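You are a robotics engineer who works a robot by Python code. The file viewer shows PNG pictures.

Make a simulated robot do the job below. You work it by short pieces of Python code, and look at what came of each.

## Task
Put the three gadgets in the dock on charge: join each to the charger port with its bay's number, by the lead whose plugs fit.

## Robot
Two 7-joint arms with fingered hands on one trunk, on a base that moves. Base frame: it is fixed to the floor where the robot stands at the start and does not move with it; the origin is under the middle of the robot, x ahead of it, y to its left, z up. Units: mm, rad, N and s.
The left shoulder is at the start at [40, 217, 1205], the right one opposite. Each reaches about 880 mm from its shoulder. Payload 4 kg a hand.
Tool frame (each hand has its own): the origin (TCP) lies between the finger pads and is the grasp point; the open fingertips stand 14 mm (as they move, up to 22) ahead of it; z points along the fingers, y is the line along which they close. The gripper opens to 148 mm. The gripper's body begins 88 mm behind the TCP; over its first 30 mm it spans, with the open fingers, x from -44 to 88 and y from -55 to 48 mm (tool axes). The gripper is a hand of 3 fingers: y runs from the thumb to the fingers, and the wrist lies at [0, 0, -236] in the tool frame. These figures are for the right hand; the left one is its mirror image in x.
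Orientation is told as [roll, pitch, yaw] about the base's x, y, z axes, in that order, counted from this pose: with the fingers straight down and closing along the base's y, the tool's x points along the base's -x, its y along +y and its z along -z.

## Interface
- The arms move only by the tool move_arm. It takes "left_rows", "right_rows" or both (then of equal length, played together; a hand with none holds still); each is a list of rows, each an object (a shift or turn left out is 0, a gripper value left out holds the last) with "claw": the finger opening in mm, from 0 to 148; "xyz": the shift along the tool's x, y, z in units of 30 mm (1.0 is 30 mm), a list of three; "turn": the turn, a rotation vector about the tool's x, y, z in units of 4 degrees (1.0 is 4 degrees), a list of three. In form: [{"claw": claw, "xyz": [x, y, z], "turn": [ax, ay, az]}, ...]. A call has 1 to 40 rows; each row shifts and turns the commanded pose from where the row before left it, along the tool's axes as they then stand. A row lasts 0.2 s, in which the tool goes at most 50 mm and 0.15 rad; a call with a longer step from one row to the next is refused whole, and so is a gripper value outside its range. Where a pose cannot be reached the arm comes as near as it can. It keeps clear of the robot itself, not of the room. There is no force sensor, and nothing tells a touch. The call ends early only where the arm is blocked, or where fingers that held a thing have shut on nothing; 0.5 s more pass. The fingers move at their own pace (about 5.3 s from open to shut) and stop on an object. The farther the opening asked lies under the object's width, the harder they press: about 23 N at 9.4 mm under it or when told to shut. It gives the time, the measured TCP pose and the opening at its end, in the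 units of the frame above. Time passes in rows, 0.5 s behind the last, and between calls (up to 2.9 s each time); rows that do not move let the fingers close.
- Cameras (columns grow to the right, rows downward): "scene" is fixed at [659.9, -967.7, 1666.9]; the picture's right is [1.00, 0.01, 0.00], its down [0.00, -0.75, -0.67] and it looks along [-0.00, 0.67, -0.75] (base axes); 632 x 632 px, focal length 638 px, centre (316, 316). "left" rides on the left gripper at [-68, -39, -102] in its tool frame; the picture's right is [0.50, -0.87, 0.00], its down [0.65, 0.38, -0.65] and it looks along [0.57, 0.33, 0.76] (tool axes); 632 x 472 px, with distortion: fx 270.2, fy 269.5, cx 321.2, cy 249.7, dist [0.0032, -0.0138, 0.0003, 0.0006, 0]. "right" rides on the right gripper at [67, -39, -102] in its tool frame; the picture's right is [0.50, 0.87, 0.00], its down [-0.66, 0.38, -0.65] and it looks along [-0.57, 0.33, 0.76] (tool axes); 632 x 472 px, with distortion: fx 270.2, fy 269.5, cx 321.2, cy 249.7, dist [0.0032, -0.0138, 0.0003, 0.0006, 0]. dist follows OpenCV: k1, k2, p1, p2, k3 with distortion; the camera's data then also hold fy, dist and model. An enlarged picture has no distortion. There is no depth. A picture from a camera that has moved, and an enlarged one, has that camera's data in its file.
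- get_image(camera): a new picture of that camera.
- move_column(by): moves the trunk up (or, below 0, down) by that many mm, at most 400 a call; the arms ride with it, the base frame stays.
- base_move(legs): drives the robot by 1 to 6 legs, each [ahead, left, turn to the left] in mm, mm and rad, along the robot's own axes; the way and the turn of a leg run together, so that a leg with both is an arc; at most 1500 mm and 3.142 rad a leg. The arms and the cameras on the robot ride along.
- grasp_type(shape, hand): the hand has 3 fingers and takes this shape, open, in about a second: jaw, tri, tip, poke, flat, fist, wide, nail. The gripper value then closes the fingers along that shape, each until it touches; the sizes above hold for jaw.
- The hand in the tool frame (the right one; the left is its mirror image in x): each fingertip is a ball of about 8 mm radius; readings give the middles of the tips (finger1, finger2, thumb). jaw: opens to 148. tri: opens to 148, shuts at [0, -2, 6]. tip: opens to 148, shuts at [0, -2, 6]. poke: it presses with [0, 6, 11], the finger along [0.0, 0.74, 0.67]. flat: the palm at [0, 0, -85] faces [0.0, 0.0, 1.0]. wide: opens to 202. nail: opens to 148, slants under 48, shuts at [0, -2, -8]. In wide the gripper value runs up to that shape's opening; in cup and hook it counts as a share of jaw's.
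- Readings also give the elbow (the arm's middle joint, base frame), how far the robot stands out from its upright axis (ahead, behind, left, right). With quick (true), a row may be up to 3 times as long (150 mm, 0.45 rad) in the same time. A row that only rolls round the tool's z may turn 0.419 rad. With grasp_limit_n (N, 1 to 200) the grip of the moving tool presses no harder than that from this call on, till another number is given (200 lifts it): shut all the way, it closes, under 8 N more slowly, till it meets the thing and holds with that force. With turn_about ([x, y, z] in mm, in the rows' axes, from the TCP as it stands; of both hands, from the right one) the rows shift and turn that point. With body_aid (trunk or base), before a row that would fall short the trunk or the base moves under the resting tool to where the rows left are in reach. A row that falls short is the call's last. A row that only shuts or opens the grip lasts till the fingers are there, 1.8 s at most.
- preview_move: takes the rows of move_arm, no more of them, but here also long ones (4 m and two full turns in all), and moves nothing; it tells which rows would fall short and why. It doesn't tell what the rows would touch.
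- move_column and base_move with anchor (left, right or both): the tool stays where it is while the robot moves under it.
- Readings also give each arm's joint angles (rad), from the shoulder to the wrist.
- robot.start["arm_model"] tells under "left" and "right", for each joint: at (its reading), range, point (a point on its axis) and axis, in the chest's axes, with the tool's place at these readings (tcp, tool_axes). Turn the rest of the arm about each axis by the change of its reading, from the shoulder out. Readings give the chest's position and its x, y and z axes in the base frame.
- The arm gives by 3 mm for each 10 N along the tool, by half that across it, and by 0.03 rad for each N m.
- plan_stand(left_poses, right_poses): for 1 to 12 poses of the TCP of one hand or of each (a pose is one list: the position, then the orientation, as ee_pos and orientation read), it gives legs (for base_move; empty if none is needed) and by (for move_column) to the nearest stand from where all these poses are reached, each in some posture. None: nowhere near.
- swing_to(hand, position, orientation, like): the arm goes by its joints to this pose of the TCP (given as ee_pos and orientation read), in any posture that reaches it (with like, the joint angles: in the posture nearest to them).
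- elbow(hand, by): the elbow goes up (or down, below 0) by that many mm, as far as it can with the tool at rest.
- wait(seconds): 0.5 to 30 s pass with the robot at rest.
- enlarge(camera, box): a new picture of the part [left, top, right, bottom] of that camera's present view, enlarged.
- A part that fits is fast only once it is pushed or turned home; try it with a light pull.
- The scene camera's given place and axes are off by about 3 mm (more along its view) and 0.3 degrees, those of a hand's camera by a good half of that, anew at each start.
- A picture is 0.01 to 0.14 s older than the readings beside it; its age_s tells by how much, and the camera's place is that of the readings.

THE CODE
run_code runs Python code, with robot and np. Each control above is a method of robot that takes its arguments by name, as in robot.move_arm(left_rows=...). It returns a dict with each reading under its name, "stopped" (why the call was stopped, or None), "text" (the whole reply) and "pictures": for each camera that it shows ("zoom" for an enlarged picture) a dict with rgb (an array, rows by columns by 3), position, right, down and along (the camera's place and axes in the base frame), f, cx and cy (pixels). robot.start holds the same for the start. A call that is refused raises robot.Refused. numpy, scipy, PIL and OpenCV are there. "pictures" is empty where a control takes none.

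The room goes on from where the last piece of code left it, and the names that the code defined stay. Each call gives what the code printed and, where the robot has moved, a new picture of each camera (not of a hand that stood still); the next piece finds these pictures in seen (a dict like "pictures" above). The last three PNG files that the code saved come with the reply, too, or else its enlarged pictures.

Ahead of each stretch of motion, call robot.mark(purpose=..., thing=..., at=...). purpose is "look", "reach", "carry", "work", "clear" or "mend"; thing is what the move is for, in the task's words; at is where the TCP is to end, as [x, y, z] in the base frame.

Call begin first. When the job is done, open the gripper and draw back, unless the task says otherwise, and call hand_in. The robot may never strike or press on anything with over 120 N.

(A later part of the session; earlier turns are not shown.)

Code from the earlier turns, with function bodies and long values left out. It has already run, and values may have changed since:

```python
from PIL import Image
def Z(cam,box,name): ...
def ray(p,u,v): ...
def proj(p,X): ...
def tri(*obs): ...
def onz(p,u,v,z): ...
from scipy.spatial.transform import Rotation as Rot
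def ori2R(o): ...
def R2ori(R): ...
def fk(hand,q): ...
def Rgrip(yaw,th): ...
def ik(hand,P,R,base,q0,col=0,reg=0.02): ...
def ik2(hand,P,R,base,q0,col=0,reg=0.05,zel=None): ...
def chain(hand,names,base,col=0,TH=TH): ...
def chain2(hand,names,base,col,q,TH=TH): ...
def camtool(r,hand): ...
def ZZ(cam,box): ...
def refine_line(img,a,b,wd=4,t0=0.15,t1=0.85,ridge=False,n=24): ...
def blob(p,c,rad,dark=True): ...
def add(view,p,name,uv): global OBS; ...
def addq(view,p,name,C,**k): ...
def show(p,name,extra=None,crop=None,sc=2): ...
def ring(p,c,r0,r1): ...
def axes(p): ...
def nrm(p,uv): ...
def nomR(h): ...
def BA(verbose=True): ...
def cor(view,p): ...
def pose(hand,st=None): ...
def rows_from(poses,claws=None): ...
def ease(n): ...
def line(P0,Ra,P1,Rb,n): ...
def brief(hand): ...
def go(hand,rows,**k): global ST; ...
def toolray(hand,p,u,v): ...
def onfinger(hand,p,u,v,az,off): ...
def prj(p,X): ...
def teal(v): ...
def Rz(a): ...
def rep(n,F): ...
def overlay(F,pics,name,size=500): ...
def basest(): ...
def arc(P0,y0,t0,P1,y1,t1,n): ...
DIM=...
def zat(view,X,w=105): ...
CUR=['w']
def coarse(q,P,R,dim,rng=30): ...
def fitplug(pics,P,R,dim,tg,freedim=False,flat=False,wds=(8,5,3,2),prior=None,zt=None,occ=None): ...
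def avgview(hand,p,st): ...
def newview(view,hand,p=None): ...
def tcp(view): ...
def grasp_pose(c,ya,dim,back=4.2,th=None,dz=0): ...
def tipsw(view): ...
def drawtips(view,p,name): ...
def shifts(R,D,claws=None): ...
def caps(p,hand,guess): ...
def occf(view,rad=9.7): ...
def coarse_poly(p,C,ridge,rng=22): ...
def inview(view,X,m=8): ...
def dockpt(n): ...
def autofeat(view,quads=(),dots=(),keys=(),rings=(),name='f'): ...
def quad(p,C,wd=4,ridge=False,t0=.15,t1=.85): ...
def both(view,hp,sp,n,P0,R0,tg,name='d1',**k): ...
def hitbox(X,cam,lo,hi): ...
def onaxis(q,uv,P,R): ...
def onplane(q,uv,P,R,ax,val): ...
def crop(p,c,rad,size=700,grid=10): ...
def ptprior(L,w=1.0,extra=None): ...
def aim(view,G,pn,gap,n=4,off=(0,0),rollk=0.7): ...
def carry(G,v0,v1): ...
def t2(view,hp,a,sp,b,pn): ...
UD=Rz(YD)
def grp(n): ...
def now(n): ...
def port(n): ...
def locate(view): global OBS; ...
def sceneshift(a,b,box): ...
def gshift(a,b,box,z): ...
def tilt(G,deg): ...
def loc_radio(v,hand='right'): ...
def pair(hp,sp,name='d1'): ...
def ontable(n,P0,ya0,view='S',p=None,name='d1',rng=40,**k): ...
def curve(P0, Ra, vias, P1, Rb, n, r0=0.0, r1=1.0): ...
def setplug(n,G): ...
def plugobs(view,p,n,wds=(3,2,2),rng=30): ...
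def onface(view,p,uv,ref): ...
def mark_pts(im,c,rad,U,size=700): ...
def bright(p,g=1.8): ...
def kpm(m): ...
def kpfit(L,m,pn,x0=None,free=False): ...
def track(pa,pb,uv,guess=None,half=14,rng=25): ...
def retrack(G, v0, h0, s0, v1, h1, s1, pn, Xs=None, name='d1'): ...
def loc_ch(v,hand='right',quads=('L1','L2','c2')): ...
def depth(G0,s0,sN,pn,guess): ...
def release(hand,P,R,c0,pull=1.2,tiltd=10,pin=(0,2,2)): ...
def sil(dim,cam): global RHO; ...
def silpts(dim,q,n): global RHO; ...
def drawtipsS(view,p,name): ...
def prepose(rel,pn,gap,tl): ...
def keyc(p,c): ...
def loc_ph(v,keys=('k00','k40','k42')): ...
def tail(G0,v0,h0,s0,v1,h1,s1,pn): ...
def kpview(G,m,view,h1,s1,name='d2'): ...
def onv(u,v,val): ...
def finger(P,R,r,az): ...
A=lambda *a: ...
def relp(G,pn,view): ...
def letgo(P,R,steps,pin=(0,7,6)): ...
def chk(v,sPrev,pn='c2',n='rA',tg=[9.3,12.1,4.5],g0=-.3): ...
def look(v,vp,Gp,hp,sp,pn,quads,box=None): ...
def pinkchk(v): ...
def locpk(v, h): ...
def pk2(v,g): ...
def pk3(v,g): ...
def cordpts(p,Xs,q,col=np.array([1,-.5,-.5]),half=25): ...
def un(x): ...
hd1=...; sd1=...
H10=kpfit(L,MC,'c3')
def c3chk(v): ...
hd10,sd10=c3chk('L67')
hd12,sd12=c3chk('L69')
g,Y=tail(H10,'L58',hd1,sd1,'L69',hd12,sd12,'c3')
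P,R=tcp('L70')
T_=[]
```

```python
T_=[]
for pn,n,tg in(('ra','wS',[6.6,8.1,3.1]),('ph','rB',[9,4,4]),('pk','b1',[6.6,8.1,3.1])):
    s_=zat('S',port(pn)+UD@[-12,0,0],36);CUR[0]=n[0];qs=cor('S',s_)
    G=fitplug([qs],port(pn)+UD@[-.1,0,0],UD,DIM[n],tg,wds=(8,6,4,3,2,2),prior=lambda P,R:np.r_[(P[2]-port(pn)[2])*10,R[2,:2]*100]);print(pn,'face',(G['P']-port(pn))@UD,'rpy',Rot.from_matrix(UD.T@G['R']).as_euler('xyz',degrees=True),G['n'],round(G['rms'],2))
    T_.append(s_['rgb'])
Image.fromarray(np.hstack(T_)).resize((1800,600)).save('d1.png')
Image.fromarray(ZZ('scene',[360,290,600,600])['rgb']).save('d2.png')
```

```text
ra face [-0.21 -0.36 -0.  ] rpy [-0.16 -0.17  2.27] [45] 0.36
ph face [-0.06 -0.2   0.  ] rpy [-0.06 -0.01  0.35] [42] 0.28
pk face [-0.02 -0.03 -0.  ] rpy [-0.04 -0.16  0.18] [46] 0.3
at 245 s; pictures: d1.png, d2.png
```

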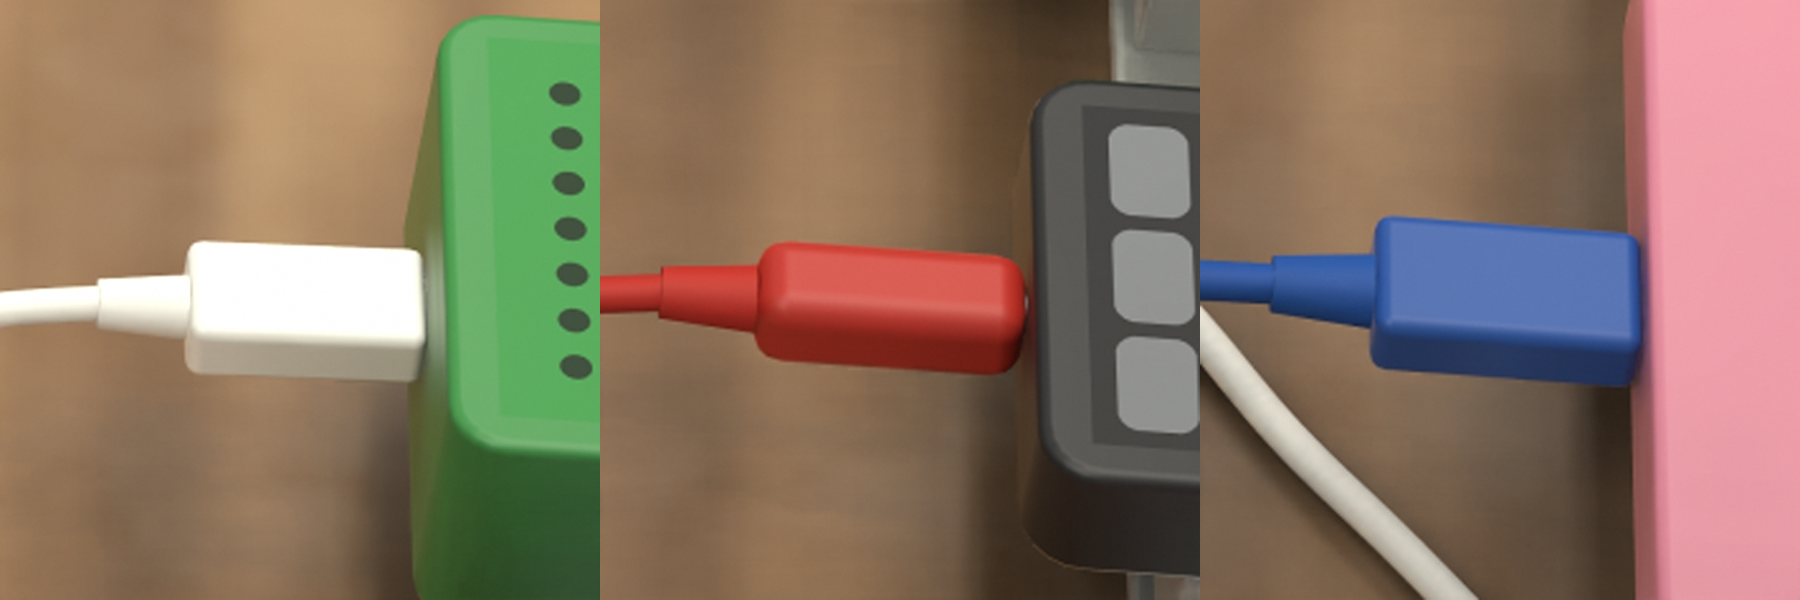

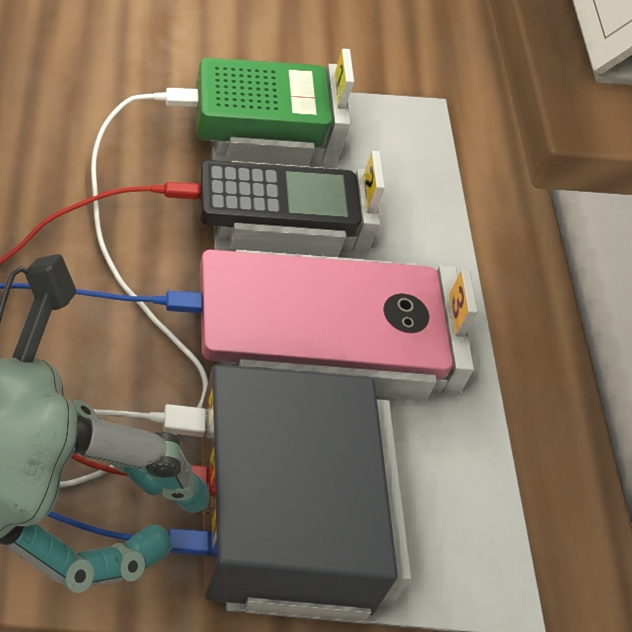

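```python
P0,R0=pose('left');P1=np.array([650,-560,1070.]);R1=Rgrip(np.radians(-15),np.radians(45))
rows=rows_from(curve(P0,R0,[P0+[-25,10,70]],P1,R1,9),[None,None]+[60]*7)
pv=robot.preview_move(left_rows=rows)['text'];print(pv)
if pv.startswith('every'):
    robot.mark(purpose='clear',thing='the dock and the three leads',at=P1.tolist())
    go('left',rows)
T_=[]
for pn,n,tg in(('c1','wA',[9.3,12.1,4.5]),('c2','rA',[9.3,12.1,4.5]),('c3','b2',[6.6,8.1,3.1])):
    s_=zat('S',port(pn)+UD@[-14,0,0],44);CUR[0]=n[0];qs=cor('S',s_)
    G=fitplug([qs],port(pn)+UD@[-.1,0,0],UD,DIM[n],tg,wds=(8,6,4,3,2,2),prior=lambda P,R:np.r_[(P[2]-port(pn)[2])*10,R[2,:2]*20]);print(pn,'face',(G['P']-port(pn))@UD,'rpy',Rot.from_matrix(UD.T@G['R']).as_euler('xyz',degrees=True),G['n'],round(G['rms'],2))
    T_.append(s_['rgb'])
Image.fromarray(np.hstack(T_)).resize((1800,600)).save('d1.png')
```

```text
every row is in reach
left fingertips at the last pose, as now bent (base frame): [[653.0, -544.0, 1058.0], [645.0, -577.0, 1058.0], [670.0, -567.0, 1078.0]]
t 248.6 stop None pos [652.0, -560.8, 1068.8] ori [-0.783, -0.003, 1.303] open 58.9 
 tips [[-31.9, 19.0, 6.4], [32.9, 19.2, 6.4], [0.7, -37.8, 6.0]] q [2.318, 0.412, -1.714, 2.053, -2.164, 1.623, 1.077] el [494.6, -238.4, 1259.3] chest [155.7, -529.4, 1025.0]
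c1 face [-0.27  0.37  0.  ] rpy [ 0.57  0.39 -2.1 ] [47] 0.32
c2 face [-0.18  0.41  0.  ] rpy [-0.5   0.85 -0.5 ] [49] 0.28
c3 face [-0.03  0.29 -0.  ] rpy [ 1.93 -1.31  0.09] [46] 0.26
at 249 s; pictures: scene, left, d1.png
```

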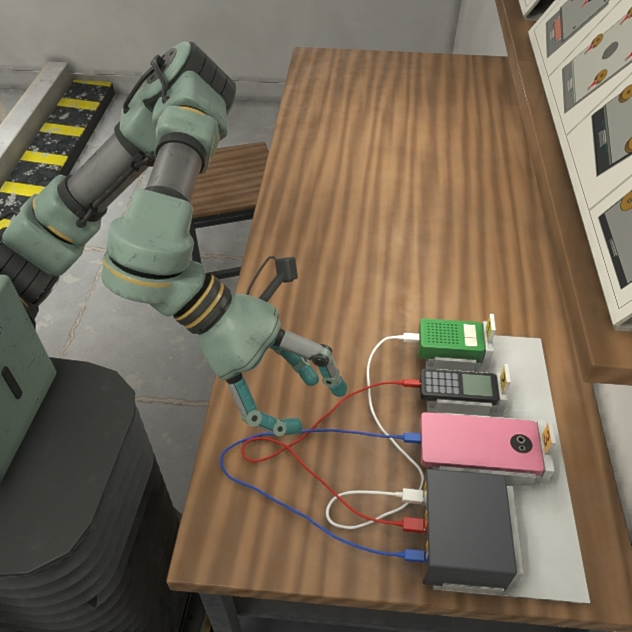

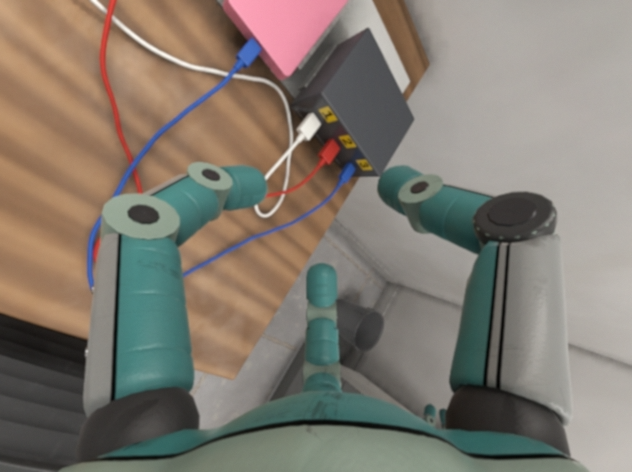

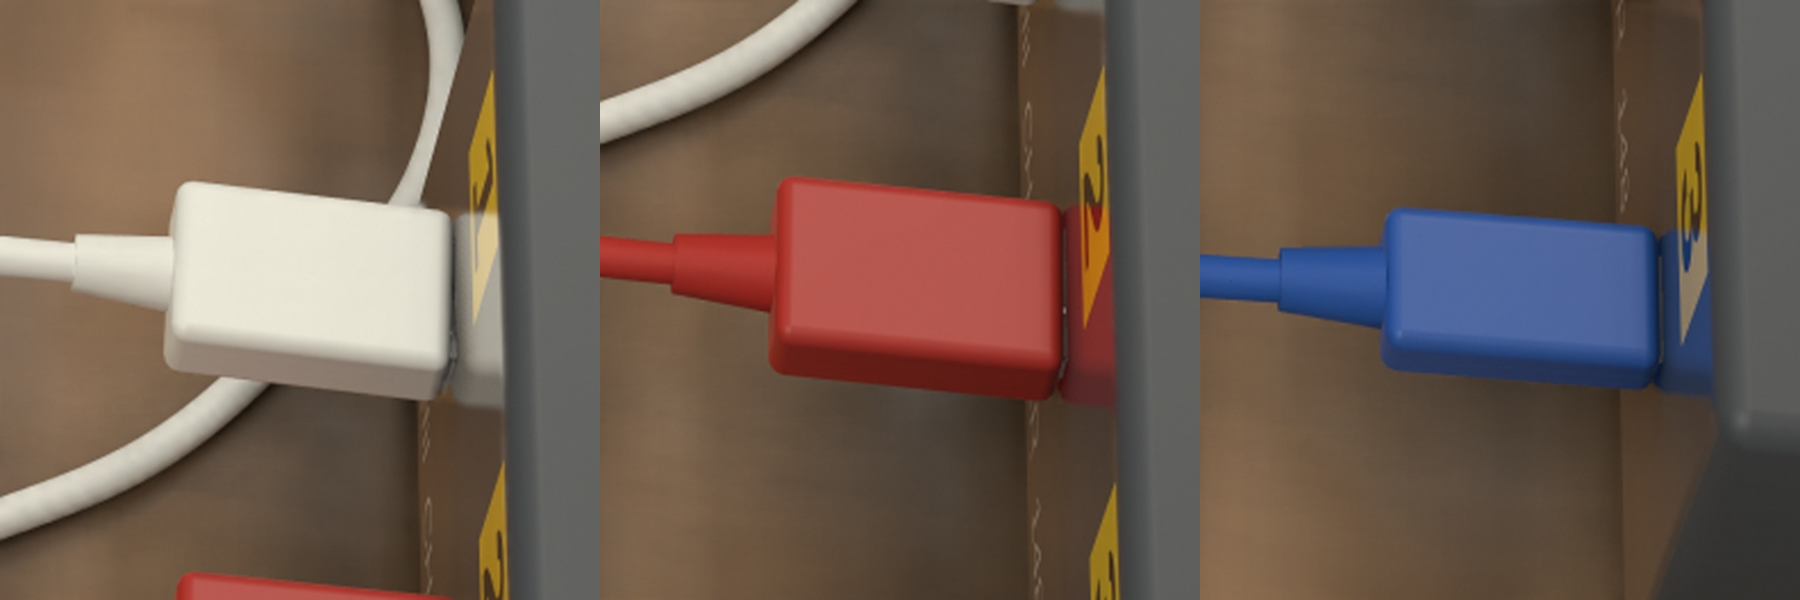

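Request:
hand_in()

```text
Handed in.
```

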